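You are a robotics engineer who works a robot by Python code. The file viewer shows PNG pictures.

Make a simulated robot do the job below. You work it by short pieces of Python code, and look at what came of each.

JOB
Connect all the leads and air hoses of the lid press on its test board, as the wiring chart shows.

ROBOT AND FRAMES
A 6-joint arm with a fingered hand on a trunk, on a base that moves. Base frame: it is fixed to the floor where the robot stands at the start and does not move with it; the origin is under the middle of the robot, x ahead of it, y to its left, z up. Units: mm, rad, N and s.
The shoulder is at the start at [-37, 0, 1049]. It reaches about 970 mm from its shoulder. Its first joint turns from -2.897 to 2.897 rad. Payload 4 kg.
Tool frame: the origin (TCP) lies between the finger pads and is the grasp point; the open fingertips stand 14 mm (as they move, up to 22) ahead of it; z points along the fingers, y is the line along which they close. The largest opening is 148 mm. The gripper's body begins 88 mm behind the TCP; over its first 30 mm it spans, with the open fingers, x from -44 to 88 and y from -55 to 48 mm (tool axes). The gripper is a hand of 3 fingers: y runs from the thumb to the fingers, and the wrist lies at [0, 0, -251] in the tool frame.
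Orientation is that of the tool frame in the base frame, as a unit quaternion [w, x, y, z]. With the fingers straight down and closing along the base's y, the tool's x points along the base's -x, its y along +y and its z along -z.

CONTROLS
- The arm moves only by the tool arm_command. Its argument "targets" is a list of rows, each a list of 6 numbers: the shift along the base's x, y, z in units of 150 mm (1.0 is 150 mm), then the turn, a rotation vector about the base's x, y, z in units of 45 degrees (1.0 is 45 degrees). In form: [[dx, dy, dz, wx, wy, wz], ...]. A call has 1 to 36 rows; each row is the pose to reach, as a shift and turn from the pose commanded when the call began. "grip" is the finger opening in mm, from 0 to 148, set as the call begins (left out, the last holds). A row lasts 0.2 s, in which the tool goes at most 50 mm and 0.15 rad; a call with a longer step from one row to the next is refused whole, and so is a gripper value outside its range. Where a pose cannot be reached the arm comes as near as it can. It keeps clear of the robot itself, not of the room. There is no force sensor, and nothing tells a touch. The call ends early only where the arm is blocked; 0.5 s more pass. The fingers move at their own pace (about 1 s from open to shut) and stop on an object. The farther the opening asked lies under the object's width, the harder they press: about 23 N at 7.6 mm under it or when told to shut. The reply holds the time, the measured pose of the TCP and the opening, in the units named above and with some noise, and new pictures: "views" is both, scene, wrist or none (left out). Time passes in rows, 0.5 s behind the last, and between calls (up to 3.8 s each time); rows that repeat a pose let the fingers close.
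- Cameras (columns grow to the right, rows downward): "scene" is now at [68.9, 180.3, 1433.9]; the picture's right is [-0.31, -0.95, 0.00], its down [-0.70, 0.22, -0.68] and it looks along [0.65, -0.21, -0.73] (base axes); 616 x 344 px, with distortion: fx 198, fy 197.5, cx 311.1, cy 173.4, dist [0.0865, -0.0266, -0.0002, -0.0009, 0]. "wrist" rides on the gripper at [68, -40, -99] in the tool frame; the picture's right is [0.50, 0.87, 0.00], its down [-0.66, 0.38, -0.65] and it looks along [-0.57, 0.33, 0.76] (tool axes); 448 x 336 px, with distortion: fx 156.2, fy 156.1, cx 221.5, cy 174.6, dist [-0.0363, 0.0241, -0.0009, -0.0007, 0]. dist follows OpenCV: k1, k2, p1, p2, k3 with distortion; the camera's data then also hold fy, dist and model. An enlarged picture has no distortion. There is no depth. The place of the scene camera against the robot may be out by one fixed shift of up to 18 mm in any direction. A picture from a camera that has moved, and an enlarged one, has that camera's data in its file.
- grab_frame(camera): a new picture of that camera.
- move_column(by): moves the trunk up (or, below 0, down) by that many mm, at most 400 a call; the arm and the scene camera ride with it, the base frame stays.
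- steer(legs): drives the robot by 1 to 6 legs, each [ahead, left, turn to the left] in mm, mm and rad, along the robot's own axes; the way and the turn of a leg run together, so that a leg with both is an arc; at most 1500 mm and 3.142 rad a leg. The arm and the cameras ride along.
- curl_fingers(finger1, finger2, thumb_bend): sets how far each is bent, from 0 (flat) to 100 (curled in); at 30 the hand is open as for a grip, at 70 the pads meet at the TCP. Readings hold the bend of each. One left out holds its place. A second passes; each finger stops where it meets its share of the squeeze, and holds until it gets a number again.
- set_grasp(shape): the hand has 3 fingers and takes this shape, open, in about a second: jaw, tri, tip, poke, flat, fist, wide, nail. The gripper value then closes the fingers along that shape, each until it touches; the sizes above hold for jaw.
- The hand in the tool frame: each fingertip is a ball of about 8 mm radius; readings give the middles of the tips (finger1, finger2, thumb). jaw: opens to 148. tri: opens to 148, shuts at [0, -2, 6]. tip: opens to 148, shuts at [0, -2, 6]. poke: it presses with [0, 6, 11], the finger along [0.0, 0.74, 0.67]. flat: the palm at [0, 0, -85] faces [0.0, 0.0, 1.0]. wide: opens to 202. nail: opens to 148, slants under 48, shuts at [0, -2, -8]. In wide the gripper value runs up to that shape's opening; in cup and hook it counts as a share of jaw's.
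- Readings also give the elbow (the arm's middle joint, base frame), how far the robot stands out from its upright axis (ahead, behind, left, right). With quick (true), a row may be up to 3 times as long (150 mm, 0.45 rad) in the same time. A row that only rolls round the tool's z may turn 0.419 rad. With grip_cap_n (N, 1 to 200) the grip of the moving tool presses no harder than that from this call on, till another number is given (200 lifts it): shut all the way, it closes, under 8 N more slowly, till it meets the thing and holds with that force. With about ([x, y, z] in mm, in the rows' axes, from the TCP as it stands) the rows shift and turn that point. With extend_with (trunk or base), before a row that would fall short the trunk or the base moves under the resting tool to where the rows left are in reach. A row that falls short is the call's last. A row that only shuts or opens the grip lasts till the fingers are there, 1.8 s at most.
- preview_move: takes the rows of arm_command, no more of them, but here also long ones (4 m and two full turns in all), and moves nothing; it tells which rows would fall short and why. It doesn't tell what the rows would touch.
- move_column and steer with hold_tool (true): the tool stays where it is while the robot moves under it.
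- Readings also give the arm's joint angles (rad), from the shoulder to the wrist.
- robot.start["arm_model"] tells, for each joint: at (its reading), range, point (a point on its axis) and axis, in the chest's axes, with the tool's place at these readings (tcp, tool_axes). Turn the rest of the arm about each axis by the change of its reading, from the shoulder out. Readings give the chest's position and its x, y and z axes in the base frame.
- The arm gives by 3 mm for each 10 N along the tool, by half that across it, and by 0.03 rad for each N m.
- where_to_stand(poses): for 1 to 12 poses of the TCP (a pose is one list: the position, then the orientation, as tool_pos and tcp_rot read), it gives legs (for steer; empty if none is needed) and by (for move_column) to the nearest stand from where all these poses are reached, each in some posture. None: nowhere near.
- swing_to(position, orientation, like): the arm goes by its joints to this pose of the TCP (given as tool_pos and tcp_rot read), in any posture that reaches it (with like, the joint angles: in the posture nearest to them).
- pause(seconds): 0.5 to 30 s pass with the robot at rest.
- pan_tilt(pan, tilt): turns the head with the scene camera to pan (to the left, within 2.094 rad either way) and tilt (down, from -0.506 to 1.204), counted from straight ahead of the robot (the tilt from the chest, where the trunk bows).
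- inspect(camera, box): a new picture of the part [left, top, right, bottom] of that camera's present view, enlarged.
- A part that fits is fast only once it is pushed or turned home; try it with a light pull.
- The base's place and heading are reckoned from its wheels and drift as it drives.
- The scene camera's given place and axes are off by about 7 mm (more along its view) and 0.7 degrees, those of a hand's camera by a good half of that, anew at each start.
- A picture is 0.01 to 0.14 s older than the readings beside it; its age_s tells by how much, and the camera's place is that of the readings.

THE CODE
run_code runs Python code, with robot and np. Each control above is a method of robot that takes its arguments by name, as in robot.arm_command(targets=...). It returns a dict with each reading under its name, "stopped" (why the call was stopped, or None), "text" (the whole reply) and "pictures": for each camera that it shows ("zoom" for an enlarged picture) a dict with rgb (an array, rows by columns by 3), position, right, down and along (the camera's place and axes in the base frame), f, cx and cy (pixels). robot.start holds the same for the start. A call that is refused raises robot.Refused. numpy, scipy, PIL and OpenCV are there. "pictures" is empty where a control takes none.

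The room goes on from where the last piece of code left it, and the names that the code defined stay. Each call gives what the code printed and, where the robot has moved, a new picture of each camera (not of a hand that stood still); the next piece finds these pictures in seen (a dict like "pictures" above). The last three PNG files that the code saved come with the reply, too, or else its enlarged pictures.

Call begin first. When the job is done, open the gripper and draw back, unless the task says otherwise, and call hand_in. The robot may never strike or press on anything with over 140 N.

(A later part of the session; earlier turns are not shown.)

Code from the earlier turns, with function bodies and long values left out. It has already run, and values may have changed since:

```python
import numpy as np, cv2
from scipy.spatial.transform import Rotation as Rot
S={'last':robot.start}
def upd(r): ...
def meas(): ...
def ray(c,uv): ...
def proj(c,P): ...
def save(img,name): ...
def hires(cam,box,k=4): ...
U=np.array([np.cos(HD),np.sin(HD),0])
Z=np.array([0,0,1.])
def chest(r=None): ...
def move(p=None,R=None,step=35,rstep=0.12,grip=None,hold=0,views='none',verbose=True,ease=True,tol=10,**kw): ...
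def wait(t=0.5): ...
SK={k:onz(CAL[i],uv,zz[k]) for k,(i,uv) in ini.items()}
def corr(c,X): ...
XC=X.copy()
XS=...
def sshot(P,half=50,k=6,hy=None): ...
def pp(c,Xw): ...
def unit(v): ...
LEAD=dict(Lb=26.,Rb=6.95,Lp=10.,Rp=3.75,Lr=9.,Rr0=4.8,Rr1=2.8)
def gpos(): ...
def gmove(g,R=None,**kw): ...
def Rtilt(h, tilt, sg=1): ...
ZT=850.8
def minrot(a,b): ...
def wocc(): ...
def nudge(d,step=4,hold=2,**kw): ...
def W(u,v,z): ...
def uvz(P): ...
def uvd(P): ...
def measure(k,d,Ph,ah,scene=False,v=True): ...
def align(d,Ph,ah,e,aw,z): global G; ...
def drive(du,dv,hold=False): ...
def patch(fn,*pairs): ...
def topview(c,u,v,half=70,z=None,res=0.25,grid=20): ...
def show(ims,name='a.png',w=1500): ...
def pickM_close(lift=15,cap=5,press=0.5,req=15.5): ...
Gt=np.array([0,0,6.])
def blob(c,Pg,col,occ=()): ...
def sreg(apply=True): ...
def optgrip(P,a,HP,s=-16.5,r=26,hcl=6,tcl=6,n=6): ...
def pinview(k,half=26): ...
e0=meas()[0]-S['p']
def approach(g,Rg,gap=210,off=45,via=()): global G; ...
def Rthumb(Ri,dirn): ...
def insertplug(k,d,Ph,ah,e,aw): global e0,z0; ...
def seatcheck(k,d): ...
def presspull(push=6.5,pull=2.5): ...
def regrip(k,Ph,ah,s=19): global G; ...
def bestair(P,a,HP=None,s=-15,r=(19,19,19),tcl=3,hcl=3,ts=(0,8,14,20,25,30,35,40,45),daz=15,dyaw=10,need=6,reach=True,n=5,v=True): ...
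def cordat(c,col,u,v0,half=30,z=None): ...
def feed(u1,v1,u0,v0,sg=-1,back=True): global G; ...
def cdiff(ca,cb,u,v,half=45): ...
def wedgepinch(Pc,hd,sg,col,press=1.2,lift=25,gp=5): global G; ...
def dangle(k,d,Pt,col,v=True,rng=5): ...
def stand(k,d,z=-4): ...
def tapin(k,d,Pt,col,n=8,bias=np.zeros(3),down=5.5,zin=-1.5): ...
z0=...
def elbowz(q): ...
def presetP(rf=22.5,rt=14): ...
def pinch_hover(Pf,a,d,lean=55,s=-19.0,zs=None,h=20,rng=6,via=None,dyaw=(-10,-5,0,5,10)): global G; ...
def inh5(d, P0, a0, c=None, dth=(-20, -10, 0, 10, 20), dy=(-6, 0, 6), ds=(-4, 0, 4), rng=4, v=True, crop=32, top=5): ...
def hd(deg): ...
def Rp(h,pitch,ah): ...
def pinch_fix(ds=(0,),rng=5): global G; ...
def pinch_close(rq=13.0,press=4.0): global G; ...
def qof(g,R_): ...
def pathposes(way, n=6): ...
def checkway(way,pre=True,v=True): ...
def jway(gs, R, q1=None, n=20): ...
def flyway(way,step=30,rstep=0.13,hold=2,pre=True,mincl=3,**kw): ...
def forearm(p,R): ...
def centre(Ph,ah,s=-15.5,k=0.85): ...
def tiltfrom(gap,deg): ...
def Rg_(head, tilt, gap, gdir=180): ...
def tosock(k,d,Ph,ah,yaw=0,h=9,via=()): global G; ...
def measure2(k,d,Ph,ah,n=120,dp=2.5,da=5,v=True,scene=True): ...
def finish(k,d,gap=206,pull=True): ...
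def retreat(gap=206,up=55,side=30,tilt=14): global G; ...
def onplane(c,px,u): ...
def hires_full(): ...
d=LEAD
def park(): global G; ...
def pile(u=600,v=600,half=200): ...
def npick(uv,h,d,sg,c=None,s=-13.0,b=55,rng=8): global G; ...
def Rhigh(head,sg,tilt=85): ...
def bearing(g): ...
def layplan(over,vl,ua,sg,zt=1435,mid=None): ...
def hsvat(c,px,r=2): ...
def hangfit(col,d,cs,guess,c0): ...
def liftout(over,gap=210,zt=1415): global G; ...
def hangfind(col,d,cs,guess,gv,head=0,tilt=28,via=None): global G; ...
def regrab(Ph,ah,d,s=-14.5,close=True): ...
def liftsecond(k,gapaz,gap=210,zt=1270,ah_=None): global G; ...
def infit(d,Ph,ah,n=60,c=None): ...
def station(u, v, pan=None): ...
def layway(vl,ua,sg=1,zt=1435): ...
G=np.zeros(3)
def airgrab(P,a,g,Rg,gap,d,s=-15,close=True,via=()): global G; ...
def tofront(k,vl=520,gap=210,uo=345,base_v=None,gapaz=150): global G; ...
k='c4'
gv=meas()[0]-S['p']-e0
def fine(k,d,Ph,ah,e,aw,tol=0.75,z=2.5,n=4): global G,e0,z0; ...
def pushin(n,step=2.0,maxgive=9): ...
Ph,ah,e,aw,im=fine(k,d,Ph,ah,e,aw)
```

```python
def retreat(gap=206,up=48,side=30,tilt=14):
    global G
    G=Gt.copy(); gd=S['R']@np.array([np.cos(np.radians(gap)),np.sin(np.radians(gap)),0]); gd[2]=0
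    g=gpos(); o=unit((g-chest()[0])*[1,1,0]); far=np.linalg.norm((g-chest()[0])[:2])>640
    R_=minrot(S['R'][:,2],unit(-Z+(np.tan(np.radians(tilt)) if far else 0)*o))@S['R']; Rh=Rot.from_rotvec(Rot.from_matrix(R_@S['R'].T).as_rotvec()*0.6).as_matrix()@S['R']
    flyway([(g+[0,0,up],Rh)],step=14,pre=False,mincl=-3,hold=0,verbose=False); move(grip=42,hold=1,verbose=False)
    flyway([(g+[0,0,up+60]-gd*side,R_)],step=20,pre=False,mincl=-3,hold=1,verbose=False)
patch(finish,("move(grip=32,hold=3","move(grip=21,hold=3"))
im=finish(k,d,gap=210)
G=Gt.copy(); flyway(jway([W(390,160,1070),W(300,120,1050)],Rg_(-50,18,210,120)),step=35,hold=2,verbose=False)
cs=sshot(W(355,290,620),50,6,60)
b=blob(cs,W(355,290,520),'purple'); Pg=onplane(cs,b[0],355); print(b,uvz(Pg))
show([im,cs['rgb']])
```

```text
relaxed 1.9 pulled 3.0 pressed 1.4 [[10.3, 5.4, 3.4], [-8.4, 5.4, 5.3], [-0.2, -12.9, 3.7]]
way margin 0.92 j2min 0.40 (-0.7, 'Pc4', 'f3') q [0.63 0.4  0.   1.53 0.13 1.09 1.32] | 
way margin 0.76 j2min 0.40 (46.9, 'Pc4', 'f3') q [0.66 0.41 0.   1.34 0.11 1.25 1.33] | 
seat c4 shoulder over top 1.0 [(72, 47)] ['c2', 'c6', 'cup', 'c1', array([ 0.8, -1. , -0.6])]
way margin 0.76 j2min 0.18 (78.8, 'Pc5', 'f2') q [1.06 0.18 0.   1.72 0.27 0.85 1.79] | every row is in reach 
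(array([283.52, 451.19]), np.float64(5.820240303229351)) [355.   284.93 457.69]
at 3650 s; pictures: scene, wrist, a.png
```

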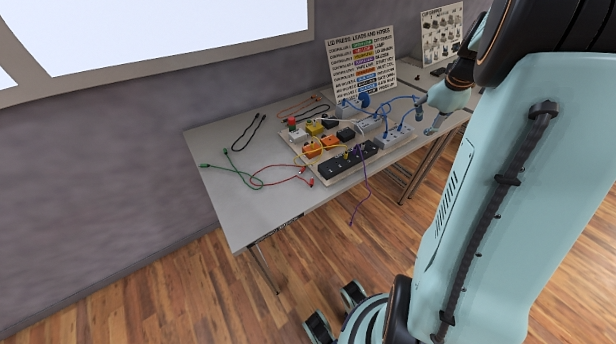

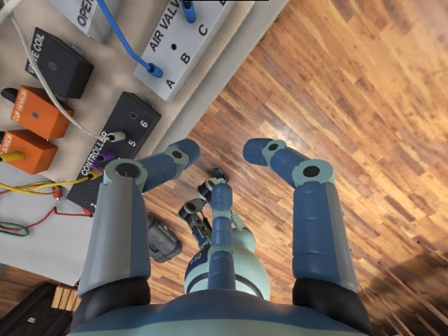

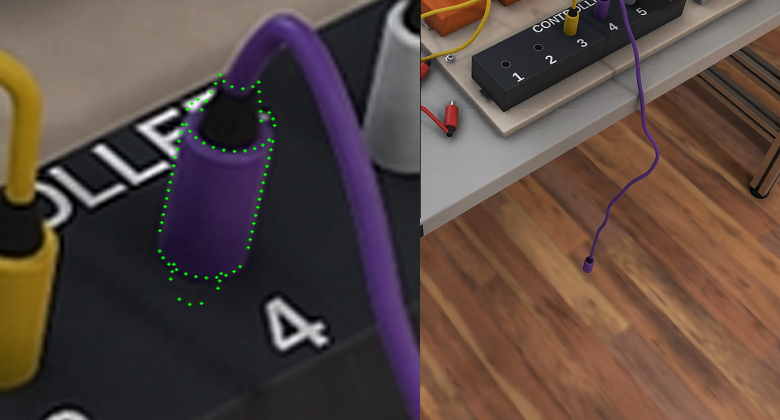

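```python
P,a,HP,im,c0=hangfind('purple',d,cs,Pg,W(280,220,590),head=20)
g,out=optgrip(P,a,HP,s=-15,hcl=12,tcl=8)
show([im,c0['rgb']])
```

```text
way margin 0.52 j2min 0.18 (57.0, 'table', 'f3') q [1.06 1.11 0.   1.86 1.59 0.63 1.3 ] | every row is in reach 
rough [350.46 291.78 473.17] [0.15, 0.15] [6.0, 6.1]
blobs [6.6, 6.0] [350.47 291.54 472.42] [0.07, 0.07]
air [349.94 290.74 464.62] [-0. -0. -1.] pitch 90 [0.87, 0.87] [(74, 62), (73, 49)]
[351. 292. 515.] 2.4 | [351. 291. 529.] 2.4 | [351. 291. 542.] 2.7 | [352. 290. 556.] 1.9 | [351. 290. 570.] 2.8 | [350. 290. 584.] -4.2 | [347. 288. 598.] 2.5 | [347. 287. 612.] 2.9 | [347. 288. 626.] 3.4 | [347. 289. 640.] 3.1 | [346. 287. 654.] 3.7 | [343. 284. 667.] 3.9 | [340. 282. 681.] 3.6 | [337. 281. 694.] -4.4 | [333. 279. 708.] -4.3 | [328. 275. 720.] -4.4 | 
0 th 60 (np.int64(0), -120, 15.5, (114.3, 'apron', 'wrist'), -148) [ 0.5  -0.   -0.87] [0.76 1.35 0.   1.81 2.41 0.71 1.03]
1 th 60 (np.int64(320), -165, 15.3, (86.3, 'apron', 'wrist'), -148) [ 0.38  0.32 -0.87] [0.84 1.38 0.   1.54 1.48 0.65 1.2 ]
2 th 60 (np.int64(300), -180, 14.9, (55.7, 'apron', 'wrist'), -154) [ 0.25  0.43 -0.87] [0.83 1.41 0.   1.38 1.07 0.73 1.38]
3 th 60 (np.int64(300), -60, 14.9, (55.7, 'apron', 'wrist'), 86) [ 0.25  0.43 -0.87] [ 0.83  1.41  0.    1.38  1.07  0.73 -2.81]
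4 th 60 (np.int64(340), -150, 14.3, (107.0, 'apron', 'wrist'), -141) [ 0.47  0.17 -0.87] [0.82 1.36 0.   1.69 1.96 0.65 0.95]
5 th 60 (np.int64(340), -135, 14.2, (107.0, 'apron', 'wrist'), -156) [ 0.47  0.17 -0.87] [0.82 1.36 0.   1.69 1.96 0.65 1.21]
at 3655 s; pictures: scene, wrist, a.png
```

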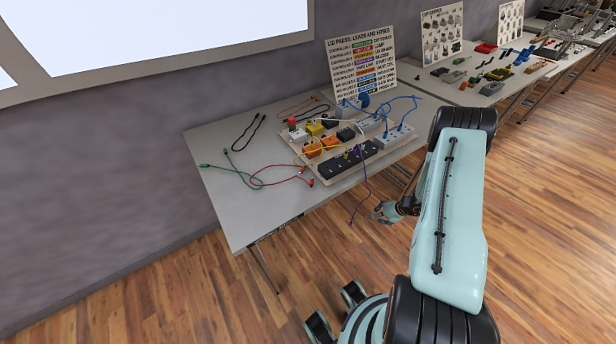

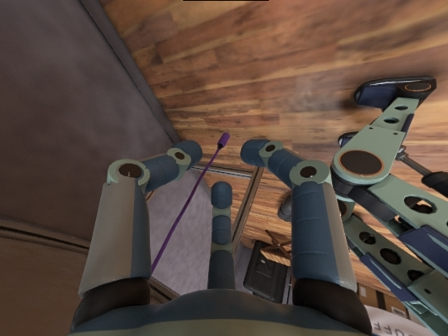

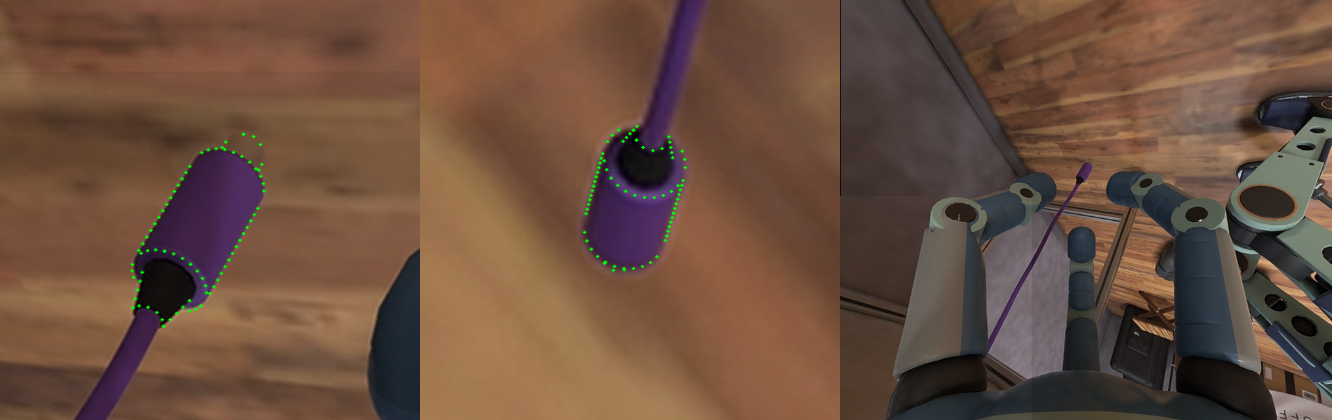

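```python
Ph,ah,ims,ok=airgrab(P,a,g,out[1][-1],212,d,s=-15)
show(ims)
```

```text
way margin 0.60 j2min 1.13 (117.0, 'table', 'wrist') q [0.91 1.46 0.   1.47 1.41 0.67 1.2 ] | every row is in reach 
one [ 3.9  3.8 21. ] [0.48 0.24 0.84] th 57 at tips: s -17.8 [-4.6 -0.5] [(79, 70)] sc 7.9
one [ 7.   4.4 18.9] [0.46 0.25 0.85] th 58 at tips: s -15.1 [0.  0.7] [(78, 68)] sc 7.5
closed [[10.6, 5.8, 5.5], [-10.1, 7.3, 3.6], [-0.5, -11.2, 5.8]] [12.1 12.5 11.2]
one [ 2.4  2.3 17.8] [0.3  0.11 0.95] th 71 at tips: s -12.5 [-1.4  0.9] [(34, 21)] sc 3.4
inside [5.87 7.31 4.1 ]
at 3664 s; pictures: scene, wrist, a.png
```

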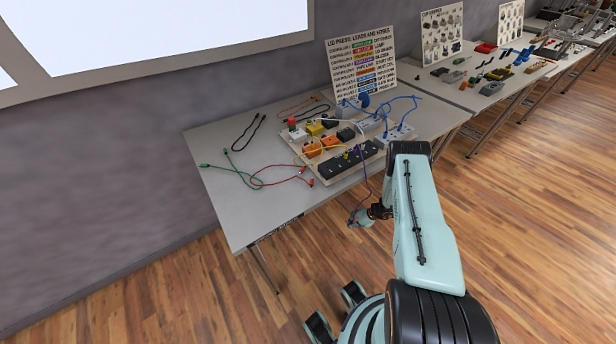

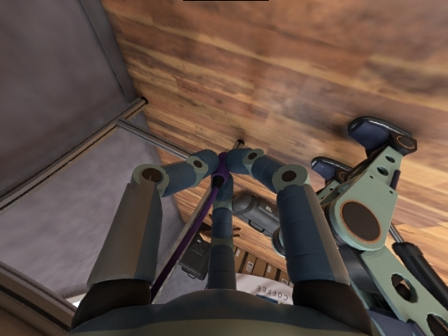

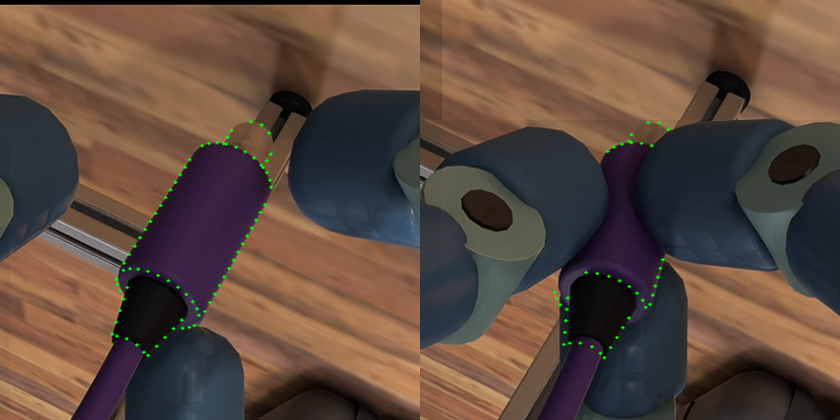

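```python
k='buzz'
liftsecond(k,150)
g=W(520,260,1240); flyway([(g,Rg_(-15,28,210,175))],step=25,hold=1)
drive(0,-275,hold=True); station(55,uvz(chest()[0])[1],-0.5)
a0=unit(np.array([0.17,0.06,0.98])); Ph,ah,im0=infit(d,Gt+14*a0,a0)
def over(k,d,Ph,ah,gapaz,via):
    global G
    R1=Rg_(0,0,210,gapaz); R1=minrot(R1@ah,-Z)@R1; G=Ph+d['Lp']*ah
    flyway(jway(list(via)+[SK[k]+[0,0,70]],R1),step=25,hold=1)
over(k,d,Ph,ah,160,[W(660,215,1100)])
c=sshot(SK[k]+[0,0,30],55,5,45)
show([im0,c['rgb']])
```

```text
way margin 0.59 j2min 0.95 (80.6, 'table', 'body') q [1.02 0.95 0.   1.98 1.31 0.69 1.2 ] | every row is in reach 
way margin 0.35 j2min -0.17 (33.8, 'table', 'f3') q [ 0.83 -0.17  0.    2.02  0.2   0.89  2.65] | every row is in reach 
way margin 0.39 j2min -0.21 (179.8, 'Pc4', 'f3') q [ 0.66 -0.19  0.    1.57  0.19  1.01  0.91] | every row is in reach 
at [ 430.    313.68 1270.  ] err [ 1.92 -1.52 -1.92] grip 12.3 q [ 0.65 -0.18  0.    1.57  0.19  1.01  0.91]
way margin 0.77 j2min -0.00 (300.6, 'Pc4', 'f2') q [0.69 0.21 0.   1.11 0.31 1.23 0.71] | every row is in reach 
at [ 520.  260. 1240.] err [ 1.4  -2.52 -3.8 ] grip 12.3 q [0.69 0.21 0.   1.12 0.31 1.22 0.71]
None ['robot x, y, heading: [97.8, 281.5, -0.252]']
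chest [ -46.72  297.08 1057.6 ] tool [ 516.    260.07 1243.3 ]
sreg 11 [-0.49 -4.96] rot 1.1 res [0.6 0.2 0.2 0.1 0.1 0.5 0.1 0.2 0.4 0.2 0.4]
chest [  58.97  302.63 1057.7 ]
in hand [ 1.5  1.6 17.4] [0.18 0.1  0.98] th 78 s [ -9.6 -14.3 -12.9] [(40, 32)] [5.2, 5.0, 3.5, 3.2] [[9.6, 6.2, 5.6], [-10.0, 5.5, 4.4], [-0.5, -11.2, 5.8]]
way margin 0.45 j2min -0.07 (77.4, 'Pdown', 'f1') q [0.19 0.66 0.   0.95 0.06 1.55 1.2 ] | every row is in reach 
at [678.18 204.12 964.31] err [-0.16 -0.96 -1.73] grip 12.2 q [0.19 0.67 0.   0.95 0.06 1.55 1.2 ]
at 3690 s; pictures: scene, wrist, a.png
```

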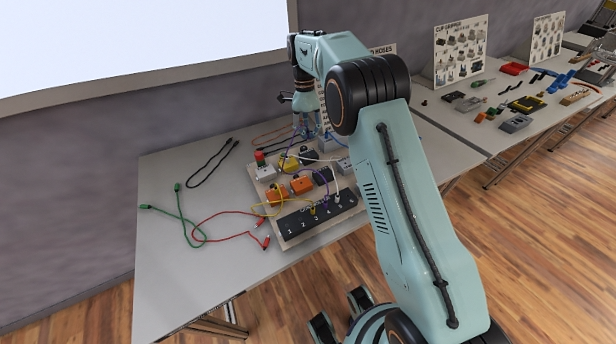

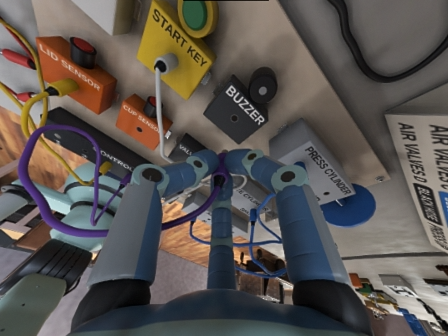

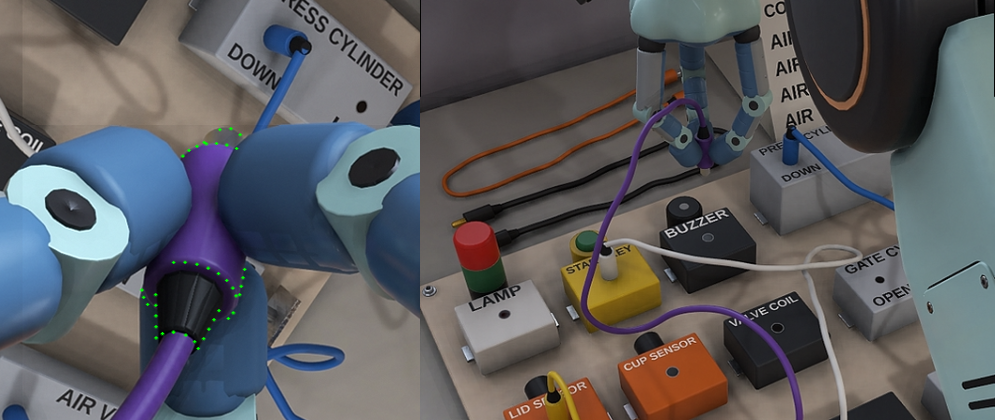

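```python
Ph,ah,e,aw,im0=tosock(k,d,Ph,ah)
Ph,ah,e,aw,im=fine(k,d,Ph,ah,e,aw)
ok=pushin(13,step=2.0,maxgive=8)
show([im,pinview(k)])
```

```text
seat clearance [(1.1, 'buzz', 'f1'), (6.1, 'buzzer', 'f1'), (32.2, 'board', 'f1')]
TIP [0.8  0.19 8.16] axis [-0.04 -0.01 -1.  ] [(37, 31), (39, 22)] sc [8.0, 7.9, 7.7, 7.1] alt tips [[0.8, 0.1, 8.1], [0.7, 0.2, 8.0]] s -13.0
tip [-0.8 -0.3  1.8] axis [-0.02  0.01] | tip [-1.7  0.2  3.6] axis [-0.02  0.  ] | tip [ 1.  -0.3  2.1] axis [-0.02  0.01] | tip [-0.7 -0.4  3.3] axis [-0.01 -0.  ] | 
depth/give -2.7/1.4 1.0/-0.3 1.3/1.4 1.8/2.9 3.2/3.5 3.8/4.9 4.2/6.5 7.8/4.9 8.8/5.9 9.1/7.6 9.3/9.4 side [ 0.1 -0.2] [[9.1, 5.4, 3.4], [-10.8, 6.4, 4.0], [-0.5, -11.2, 5.8]]
at 3711 s; pictures: scene, wrist, a.png
```

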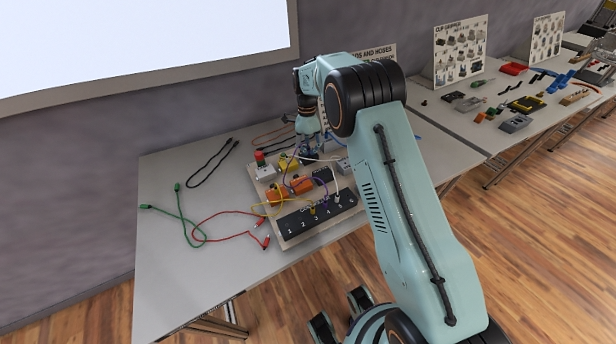

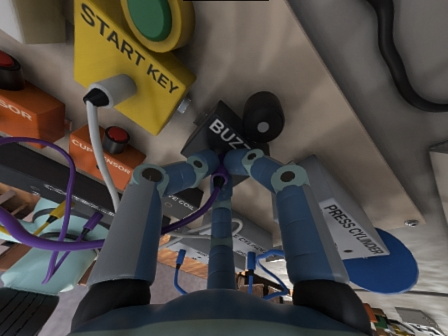

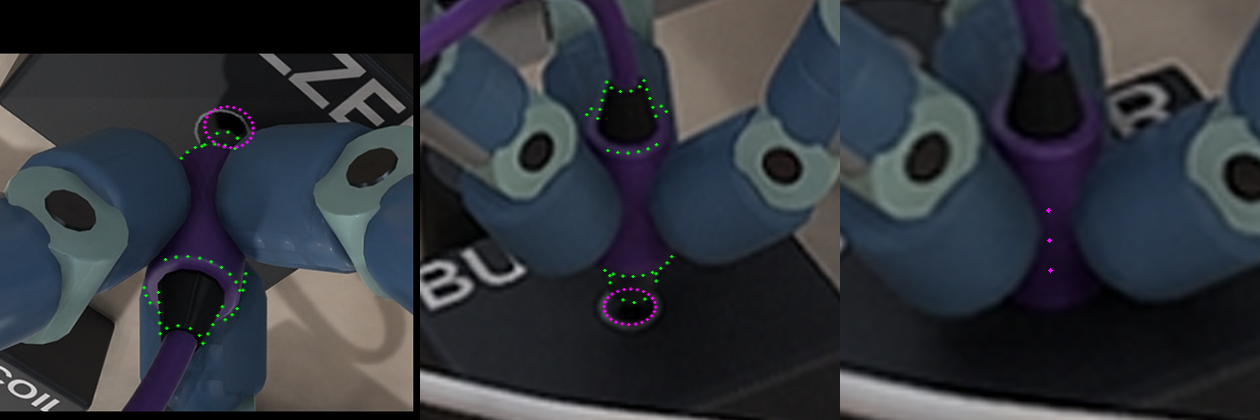

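```python
def repress(k,Ph,ah,s=18.5,push=8.0):
    global G,e0
    G=Ph-s*ah; gv=meas()[0]-S['p']-e0; nudge(gv*[0,0,1],hold=1); g=gpos()+[0,0,1.0]; move(grip=21,hold=2,verbose=False)
    G=Gt.copy(); gmove(g,minrot(S['R'][:,2],-Z)@S['R'],step=4,rstep=0.06,hold=2,verbose=False)
    r=move(grip=5,grip_cap_n=200,hold=6,verbose=False); zb=meas()[0][2]; e0=meas()[0]-S['p']; out=[]
    for i in range(int(push/2)+1): nudge([0,0,-2],hold=1); out.append('%.1f/%.1f'%(zb-meas()[0][2],(meas()[0]-S['p']-e0)[2]))
    print('repress',r['fingertips'],' '.join(out))
repress(k,Ph,ah)
im=finish(k,d,gap=210)
park(); c=sshot(W(560,280,ZT+40),85,5,65)
show([im,c['rgb']])
```

```text
repress [[10.5, 5.8, 4.2], [-10.5, 7.3, 4.9], [0.1, -10.7, 5.0]] 0.2/1.8 0.1/3.9 0.4/5.6 0.6/7.4 1.2/8.8
relaxed 0.5 pulled 3.9 pressed 0.5 [[10.2, 4.8, 3.9], [-10.4, 6.2, 5.0], [-0.8, -10.9, 5.5]]
way margin 0.84 j2min 0.50 (3.2, 'Pbuzz', 'f2') q [0.17 0.5  0.   1.29 0.03 1.17 1.21] | 
way margin 0.62 j2min 0.53 (55.8, 'Pbuzz', 'f2') q [0.18 0.57 0.   1.01 0.03 1.39 1.21] | 
seat buzz shoulder over top 1.0 [(74, 33)] ['coil', 'open', 'up', array([-0.1, -0.2, -0.2])]
way margin 0.58 j2min 0.03 (69.9, 'chart', 'f1') q [0.86 0.03 0.   1.69 0.24 0.89 0.88] | 
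at 3740 s; pictures: scene, wrist, a.png
```

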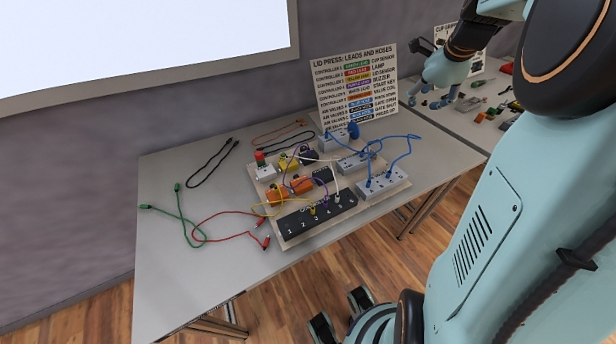

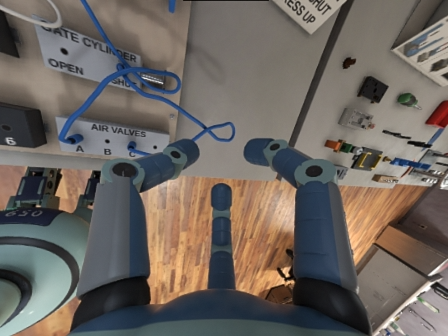

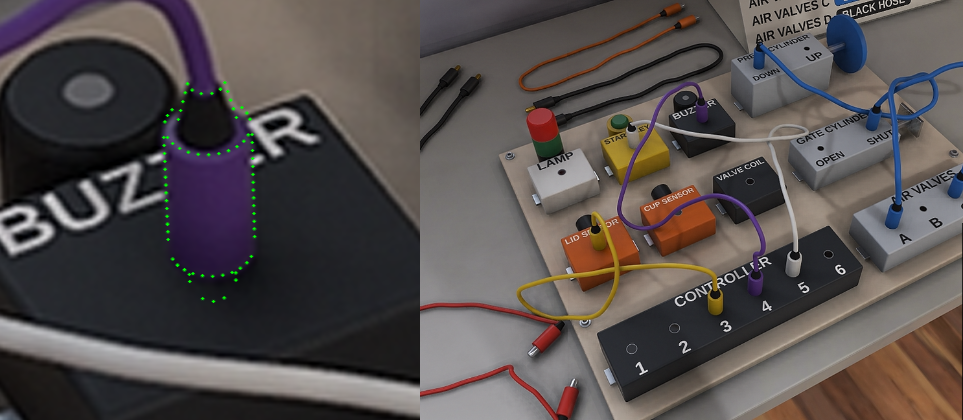

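```python
patch(finish,("nudge([0,0,2.5],hold=2)","nudge([0,0,1.8],hold=2)"),("nudge([0,0,-7.5],hold=2)","nudge([0,0,-9.3],hold=2)"),("nudge([0,0,5],hold=1)","nudge([0,0,7.0],hold=1)"))
G=Gt.copy(); flyway([(W(470,30,1170),S['R'])],step=35,hold=0,verbose=False)
station(-30,775,-0.75); sreg()
c=pile(620,610,220)
```

```text
way margin 0.75 j2min -0.21 (205.0, 'PC', 'f2') q [ 0.72 -0.21  0.    1.82  0.13  0.96  1.08] | every row is in reach 
sreg 7 [-0.77  8.18] rot 3.4 res [1.2 0.2 0.2 0.5 1.4 0.5 0.8]
chest [ -32.27  758.27 1058.2 ]
sreg 5 [-0.04  0.35] rot -1.4 res [0.6 0.4 0.7 0.2 1.3]
at 3749 s; pictures: scene, wrist, a.png
```

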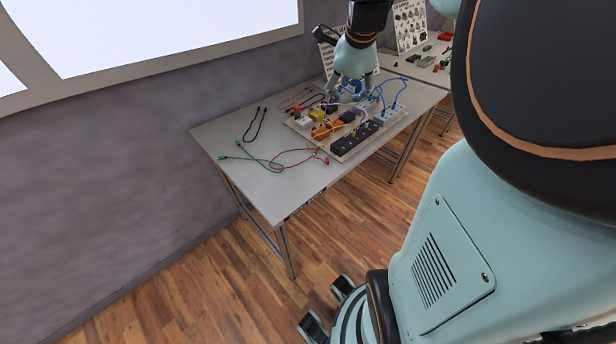

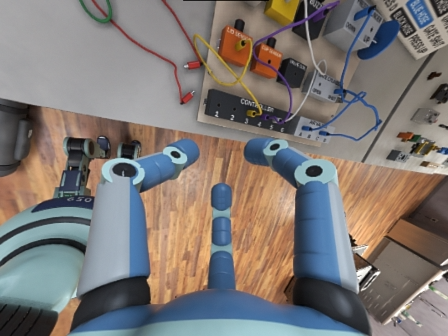

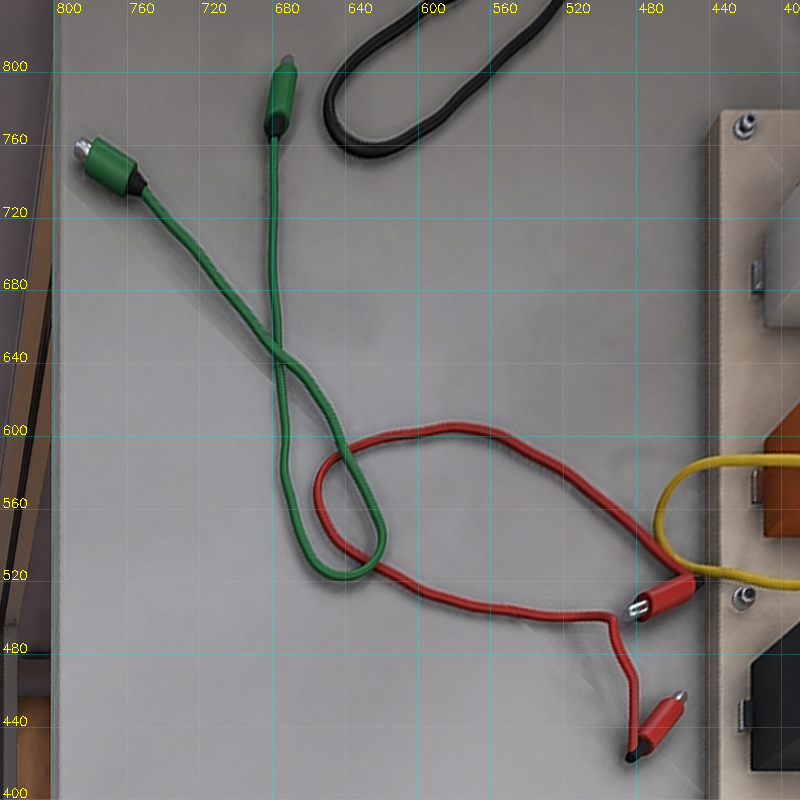

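```python
c=corr(hires('scene',[255,235,400,344],4),XS); im=c['rgb'].copy()
for u_ in range(200,501,50):
    pts=pp(c,np.array([W(u_,v_,5) for v_ in np.linspace(400,1100,15)])); cv2.polylines(im,[pts.astype(np.int32)],False,(255,255,0),1)
    q=pp(c,W(u_,800,5))[0]; cv2.putText(im,str(u_),(int(q[0]),int(q[1])),0,0.45,(255,255,255),1)
for v_ in range(500,1001,100):
    pts=pp(c,np.array([W(u_,v_,5) for u_ in np.linspace(150,550,9)])); cv2.polylines(im,[pts.astype(np.int32)],False,(0,255,255),1)
    q=pp(c,W(450,v_,5))[0]; cv2.putText(im,'v%d'%v_,(int(q[0]),int(q[1])),0,0.45,(0,255,255),1)
save(im,'a.png'); print(S['last']['stands out'],uvz(np.r_[S['last']['robot x, y, heading'][:2],0]))
```

```text
[406.0, 308.0, 356.0, 312.0] [ 31.23 755.5    0.  ]
at 3749 s; pictures: a.png
```

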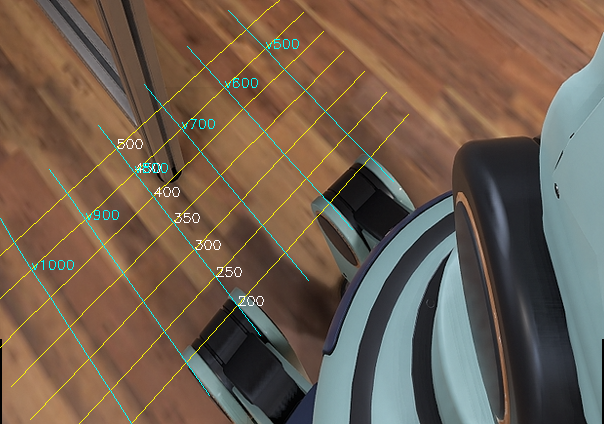

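```python
c=corr(robot.pan_tilt(pan=1.2,tilt=1.0)['pictures']['scene'],XS); im=c['rgb'].copy()
for u_ in range(-400,601,200):
    pts=proj(c,np.array([W(u_,v_,5) for v_ in np.linspace(1000,2000,15)])); cv2.polylines(im,[pts.astype(np.int32)],False,(255,255,0),1)
    q=proj(c,W(u_,2000,5)); cv2.putText(im,str(u_),(int(q[0]),int(q[1])),0,0.4,(255,255,255),1)
for v_ in range(1000,2001,200):
    pts=proj(c,np.array([W(u_,v_,5) for u_ in np.linspace(-400,600,15)])); cv2.polylines(im,[pts.astype(np.int32)],False,(0,255,255),1)
    q=proj(c,W(600,v_,5)); cv2.putText(im,'v%d'%v_,(int(q[0]),int(q[1])),0,0.4,(0,255,255),1)
save(cv2.resize(im,None,fx=1.5,fy=1.5),'a.png'); upd(robot.pan_tilt(pan=-0.9,tilt=0.85))
```

```text
at 3753 s; pictures: scene, wrist, a.png
```

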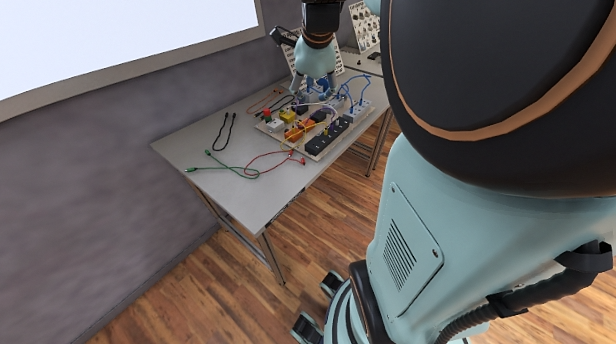

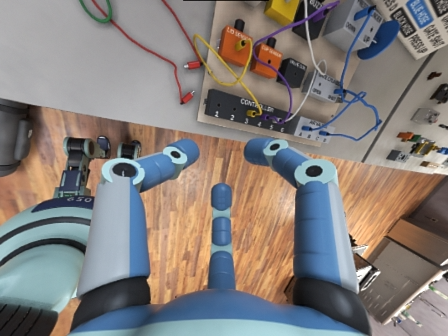

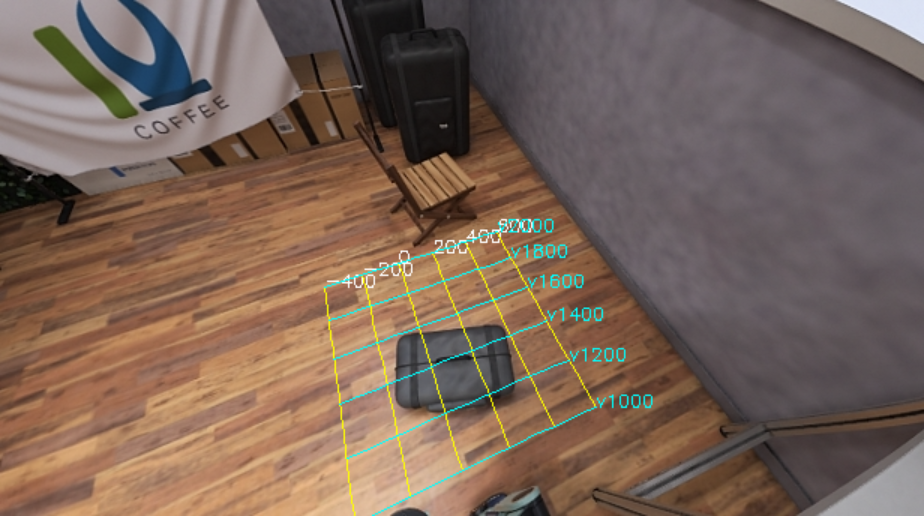

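```python
station(38,uvz(chest()[0])[1],-0.75)
c=sshot(W(745,765,ZT),30,6,24)
im=npick((755,778),55,LEAD,1,c,s=-13.3)
show([im])
```

```text
sreg 8 [ 0.91 -0.35] rot 1.7 res [1.1 0.2 0.1 0.1 1.1 1.4 0.4 0.9]
chest [  38.61  757.5  1057.5 ]
plug [755.24 780.16 857.55] [ 0.55  0.84 -0.  ] [(81, 55)] score 6.7
way margin 0.51 j2min -0.20 (60.0, 'table', 'f2') q [-0.03  0.82  0.    0.82 -0.    1.33  0.6 ] | every row is in reach 
preset [[12.2, 5.8, -8.2], [-12.2, 7.0, -8.1], [0.7, -25.8, -1.8]]
plug [757.95 778.27 857.65] [0.56 0.83 0.  ] [(81, 71)] score 6.8
hover corr [ 2.67 -1.56  0.  ] zerr -1.2 clear [(20.8, 'apron', 'f2'), (262.3, 'board', 'f2')]
at 3770 s; pictures: scene, wrist, a.png
```

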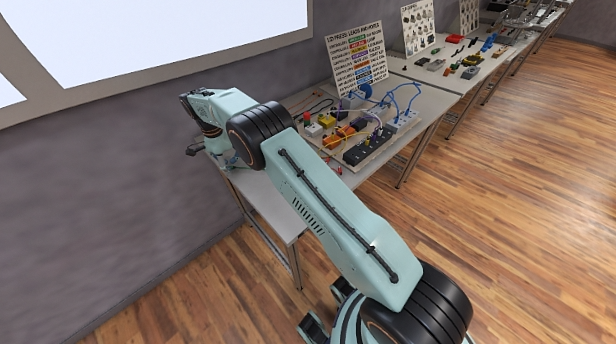

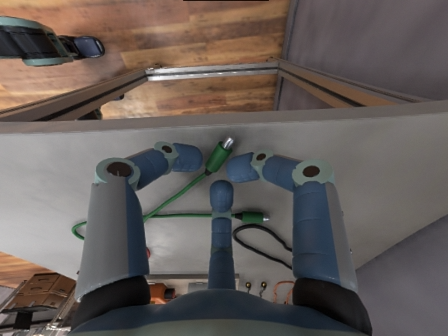

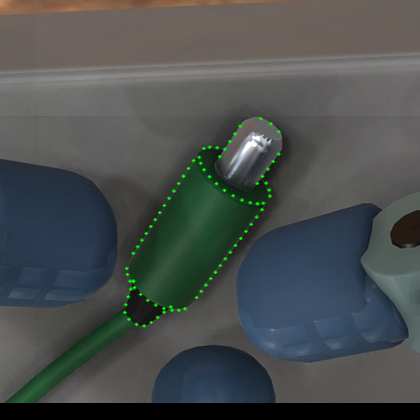

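```python
Ph,ah,im,c=pickM_close(); G=Ph-13*ah; t_pick=S['last']['clock']
way=[(W(735,755,930),Rtilt(hd(50),-12,1)),(W(730,720,1080),Rtilt(hd(42),-45,1)),(W(740,700,1260),Rtilt(hd(35),-72,1)),(W(745,690,1440),Rtilt(hd(32),-85,1))]
flyway(way,step=30,hold=3)
c=corr(robot.inspect(camera='scene',box=[190,90,350,210])['pictures']['zoom'],XS)
show([im,c['rgb']]); print(S['last']['fingertips'],S['last']['clock']-t_pick)
```

```text
down [[12.2, 5.8, -8.2], [-12.2, 7.0, -8.1], [0.2, -26.0, -3.8]] [-0.74 -2.52 -1.5 ]
stage1 [[14.3, 9.3, -8.1], [-14.7, 8.5, -8.1], [0.3, -15.8, -8.3]] 16.3
shut [[11.5, 9.0, -9.6], [-11.9, 8.0, -9.2], [0.0, -16.2, -7.7]] [ 2.33 -0.54  0.3 ] tip h [8.8 8.5 7. ]
up [[12.3, 7.8, -9.1], [-11.7, 7.4, -9.4], [0.0, -16.2, -7.7]]
P [11.3 -3.8 -5.3] a [ 1.    0.02 -0.  ] th -0 s [  1.2 -22.8 -11.6] perp [-3.8 -4.1 -2.4] D [12.2 12.5 12.3] in [ 9.  -3.1  3.3] [(44, 38)] sc 5.7
way margin 0.71 j2min 0.20 (43.2, 'table', 'f2') q [0.46 0.22 0.   1.08 1.48 1.03 0.19] | every row is in reach 
at [ 745.  690. 1440.] err [-2.21 -2.09 -0.1 ] grip 15.1 q [0.47 0.21 0.   1.09 1.48 1.03 0.18]
[[10.3, 8.2, -10.2], [-10.1, 8.2, -8.8], [0.0, -16.2, -7.7]] 5.099999999999909
at 3783 s; pictures: scene, wrist, a.png
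```

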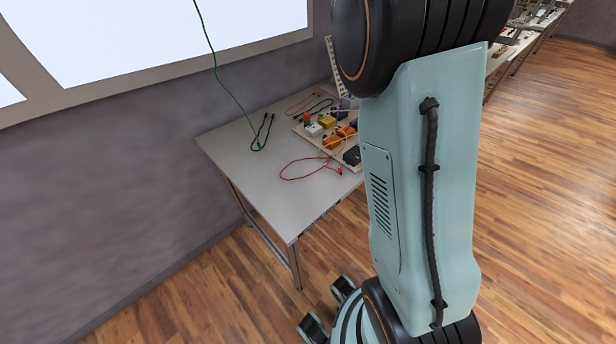

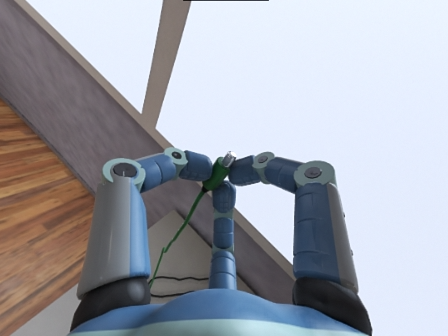

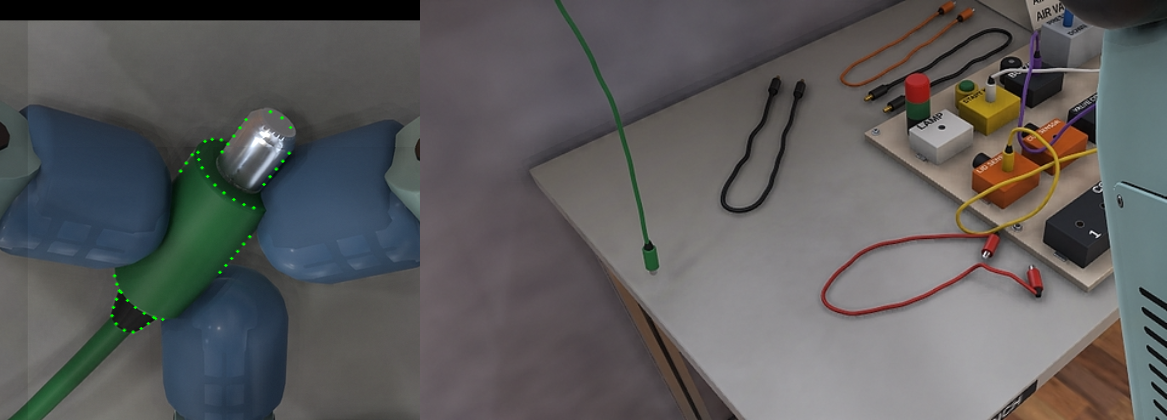

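```python
drive(-86,0)
way=layway(508,648)
ps,cl,txt=checkway(way)
flyway(way[:2],step=30,hold=4,pre=False)
def quick(box): return corr(robot.inspect(camera='scene',box=box)['pictures']['zoom'],XS)
ims=[]
for i in range(3):
    c=quick([270,140,370,215]); b=blob(c,W(328,508,900),'green'); o,dr=ray(c,b[0]); print(uvz(o+dr*(900-o[2])/dr[2]),round(float(b[1]),1)); ims.append(c['rgb'])
show(ims); print(S['last']['fingertips'],S['last']['clock']-t_pick)
```

```text
None ['robot x, y, heading: [208.6, 723.4, -0.253]']
chest [ -48.71  758.19 1056.7 ] tool [ 664.07  688.3  1440.6 ]
way margin 0.16 j2min -0.07 (3.5, 'table', 'f1') q [0.37 1.1  0.   0.48 0.06 1.4  1.19] | every row is in reach 
way margin 0.16 j2min -0.07 (480.6, 'Pc3', 'f2') q [ 1.42 -0.07  0.    1.61  1.66  1.84 -0.03] | 
at [ 328.  508. 1435.] err [ 0.89 -1.24 -1.4 ] grip 14.6 q [ 1.42 -0.06  0.    1.62  1.66  1.84 -0.04]
[331.11 545.88 900.  ] 5.8
[314.26 500.73 900.  ] 6.3
[282.61 515.74 900.  ] 6.3
[[11.4, 8.0, -9.1], [-10.1, 8.2, -8.8], [0.0, -16.2, -7.7]] 18.5
at 3797 s; pictures: scene, wrist, a.png
```

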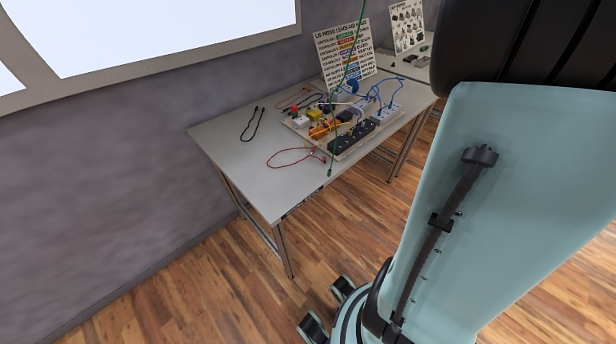

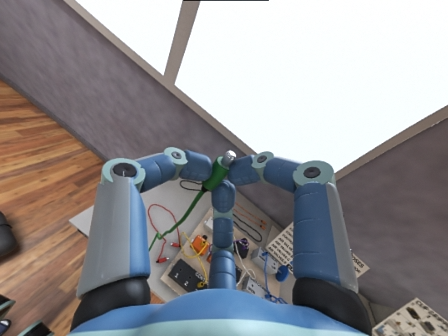

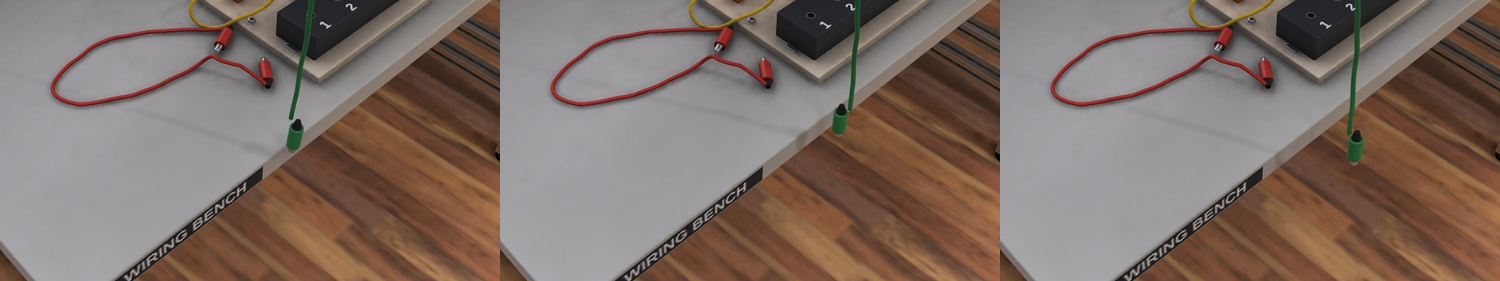

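```python
flyway(way[2:],step=32,hold=2,pre=False)
print(S['last']['fingertips'],S['last']['clock']-t_pick)
im0=corr(robot.grab_frame(camera='wrist')['pictures']['wrist'],XC)['rgb']
def letgo(col,vl):
    global G
    move(grip=26,hold=4,verbose=False); wait(1.0)
    G=np.zeros(3); nudge([0,0,28]-8*U,step=10,hold=0)
    flyway([(S['p']+[0,0,100]-60*U,S['R'])],step=30,hold=0,pre=False,verbose=False)
    upd(robot.set_grasp(shape='jaw')); move(grip=37,hold=0,verbose=False,grip_cap_n=200); park()
    cs=sshot(W(355,vl,620),50,6,55)
    b=blob(cs,W(355,vl,580),col); Pg=onplane(cs,b[0],355); print(b,uvz(Pg))
    c=sshot(W(540,vl,ZT),50,5,40)
    return cs,Pg,[cs['rgb'],topview(c,520,vl+20,170,res=0.5,grid=40)]
show([im0,quick([250,120,390,235])['rgb']])
```

```text
way margin 0.18 j2min -0.07 (3.5, 'table', 'f1') q [0.37 1.1  0.   0.48 0.06 1.39 1.19] | 
at [648.  508.  859.3] err [ 1.43 -1.77 -1.92] grip 14.9 q [0.37 1.1  0.   0.48 0.06 1.39 1.19]
[[10.3, 7.9, -10.1], [-9.5, 7.0, -10.0], [0.0, -16.2, -7.7]] 30.5
at 3809 s; pictures: scene, wrist, a.png
```

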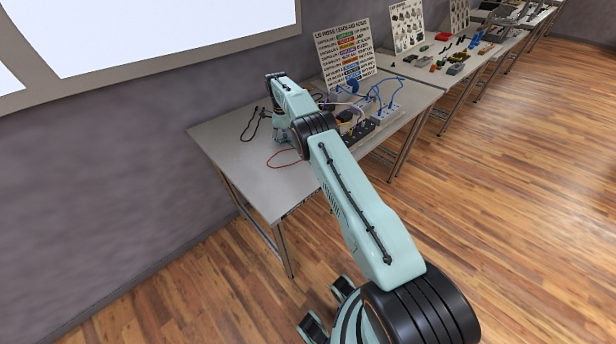

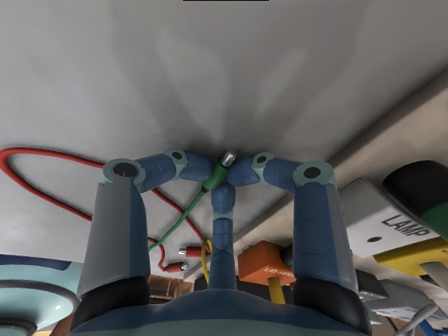

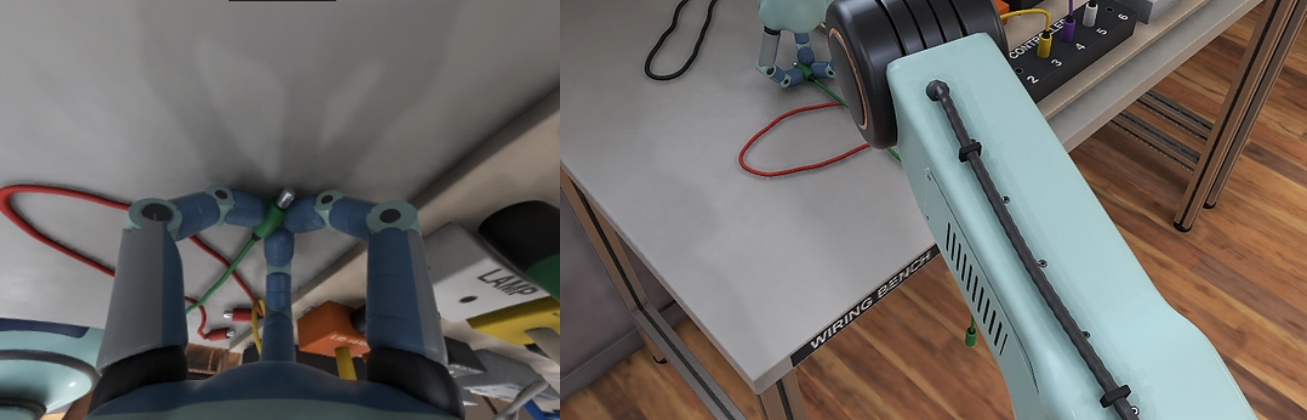

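```python
nudge(-7*U,step=3,hold=3)
cs,Pg,ims=letgo('green',508)
show(ims)
```

```text
way margin 0.58 j2min 0.66 (77.1, 'lid', 'f2') q [0.42 0.66 0.   0.98 0.08 1.33 1.13] | 
way margin 0.65 j2min 0.02 (110.2, 'Plid', 'f2') q [0.85 0.02 0.   1.69 0.24 0.89 0.88] | 
(array([276.33, 379.07]), np.float64(5.804979939803672)) [355.   541.7  588.14]
at 3826 s; pictures: scene, wrist, a.png
```

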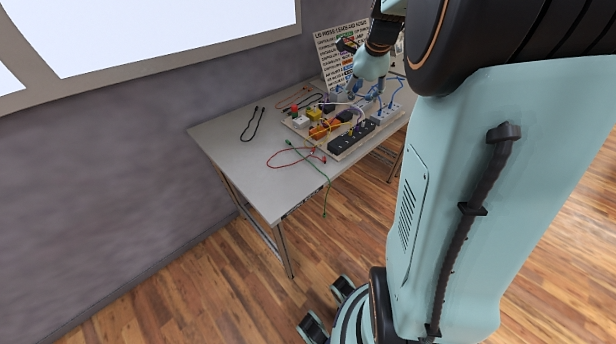

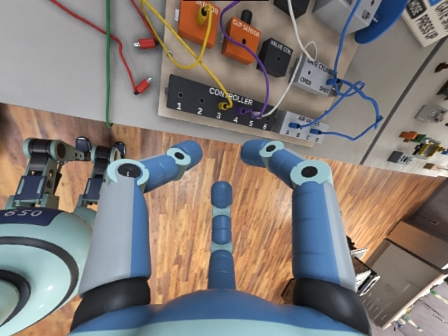

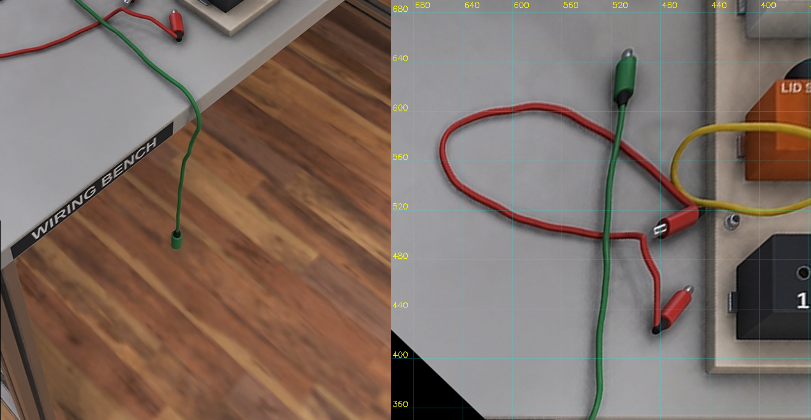

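```python
def choose(out):
    q0=np.array(S['last']['joint angles']); best=None
    for x in out:
        gp=x[5]%360
        if abs(gp-210)>18: continue
        c=Rot.from_matrix(x[-1]@S['R'].T).magnitude()+abs(gp-210)*0.01+x[0]*0.02
        if best is None or c<best[0]: best=(c,x)
    return best[1]
def grabhang(col,d,cs,Pg,dv=-60,via=None,head=18):
    u_,v_,z_=uvz(Pg); P,a,HP,im,c0=hangfind(col,d,cs,Pg,W(283,v_+dv,z_+85),head=head,via=via)
    assert a[2]<-0.9,'plug not upright'
    g,out=optgrip(P,a,HP,s=-15,hcl=12,tcl=8,n=8); x=choose(out); print('take',x[:6])
    Ph,ah,ims,ok=airgrab(P,a,g,x[-1],x[5]%360,d,s=-15)
    return Ph,ah,[im]+ims,ok
patch(optgrip,("print(len(out)-1,'th',90-x[0],x[1:6],uvd(x[-1][:,2]).round(2),q.round(2))","0"))
Ph,ah,ims,ok=grabhang('green',d,cs,Pg,via=[W(290,430,1000),W(272,450,820)])
show(ims)
```

```text
way margin 0.33 j2min 0.02 (43.9, 'table', 'f3') q [0.97 0.83 0.   2.2  1.79 0.63 1.2 ] | every row is in reach 
rough [365.08 530.77 564.12] [1.39, 1.39] [5.9, 5.7]
blobs [6.9, 5.9] [365.   530.72 563.7 ] [1.16, 1.16]
air [365.44 529.81 555.93] [-0.01 -0.01 -1.  ] pitch 89 [0.14, 0.14] [(77, 65), (73, 42)]
[365. 529. 606.] -0.5 | [366. 529. 620.] -4.4 | [367. 529. 634.] -4.4 | [364. 531. 647.] 2.3 | [364. 532. 661.] 2.8 | [365. 531. 675.] 2.4 | [365. 531. 689.] 2.9 | [364. 531. 703.] 2.7 | [363. 531. 717.] 2.8 | [363. 531. 731.] 2.8 | [361. 531. 745.] -4.1 | [359. 530. 759.] -4.5 | [355. 531. 772.] -4.2 | [350. 538. 784.] -4.2 | [345. 544. 795.] -4.4 | [340. 550. 806.] -4.2 | 
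take (30, np.int64(340), -135, 14.2, (27.5, 'legL', 'f2'), -158)
way margin 0.38 j2min 0.85 (58.1, 'legL', 'f2') q [0.79 1.17 0.   1.98 2.09 0.69 1.06] | every row is in reach 
one [ 7.9  2.8 20.2] [0.5  0.18 0.85] th 58 at tips: s -16.8 [-0.4 -0.2] [(77, 68)] sc 7.5
one [ 7.9  2.9 20.3] [0.49 0.18 0.85] th 58 at tips: s -16.7 [-0.3 -0.2] [(77, 68)] sc 7.5
one [ 8.5  3.5 18.7] [0.5  0.18 0.85] th 58 at tips: s -15.0 [0.9 0.9] [(76, 66)] sc 7.4
closed [[11.7, 6.5, 5.3], [-9.6, 5.8, 4.5], [0.1, -12.5, 5.3]] [13.4 11.2 12.5]
one [ 2.6  2.2 19.9] [0.29 0.1  0.95] th 73 at tips: s -14.5 [-1.6  0.8] [(29, 24)] sc 4.0
inside [5.35 8.33 4.18]
at 3841 s; pictures: scene, wrist, a.png
```

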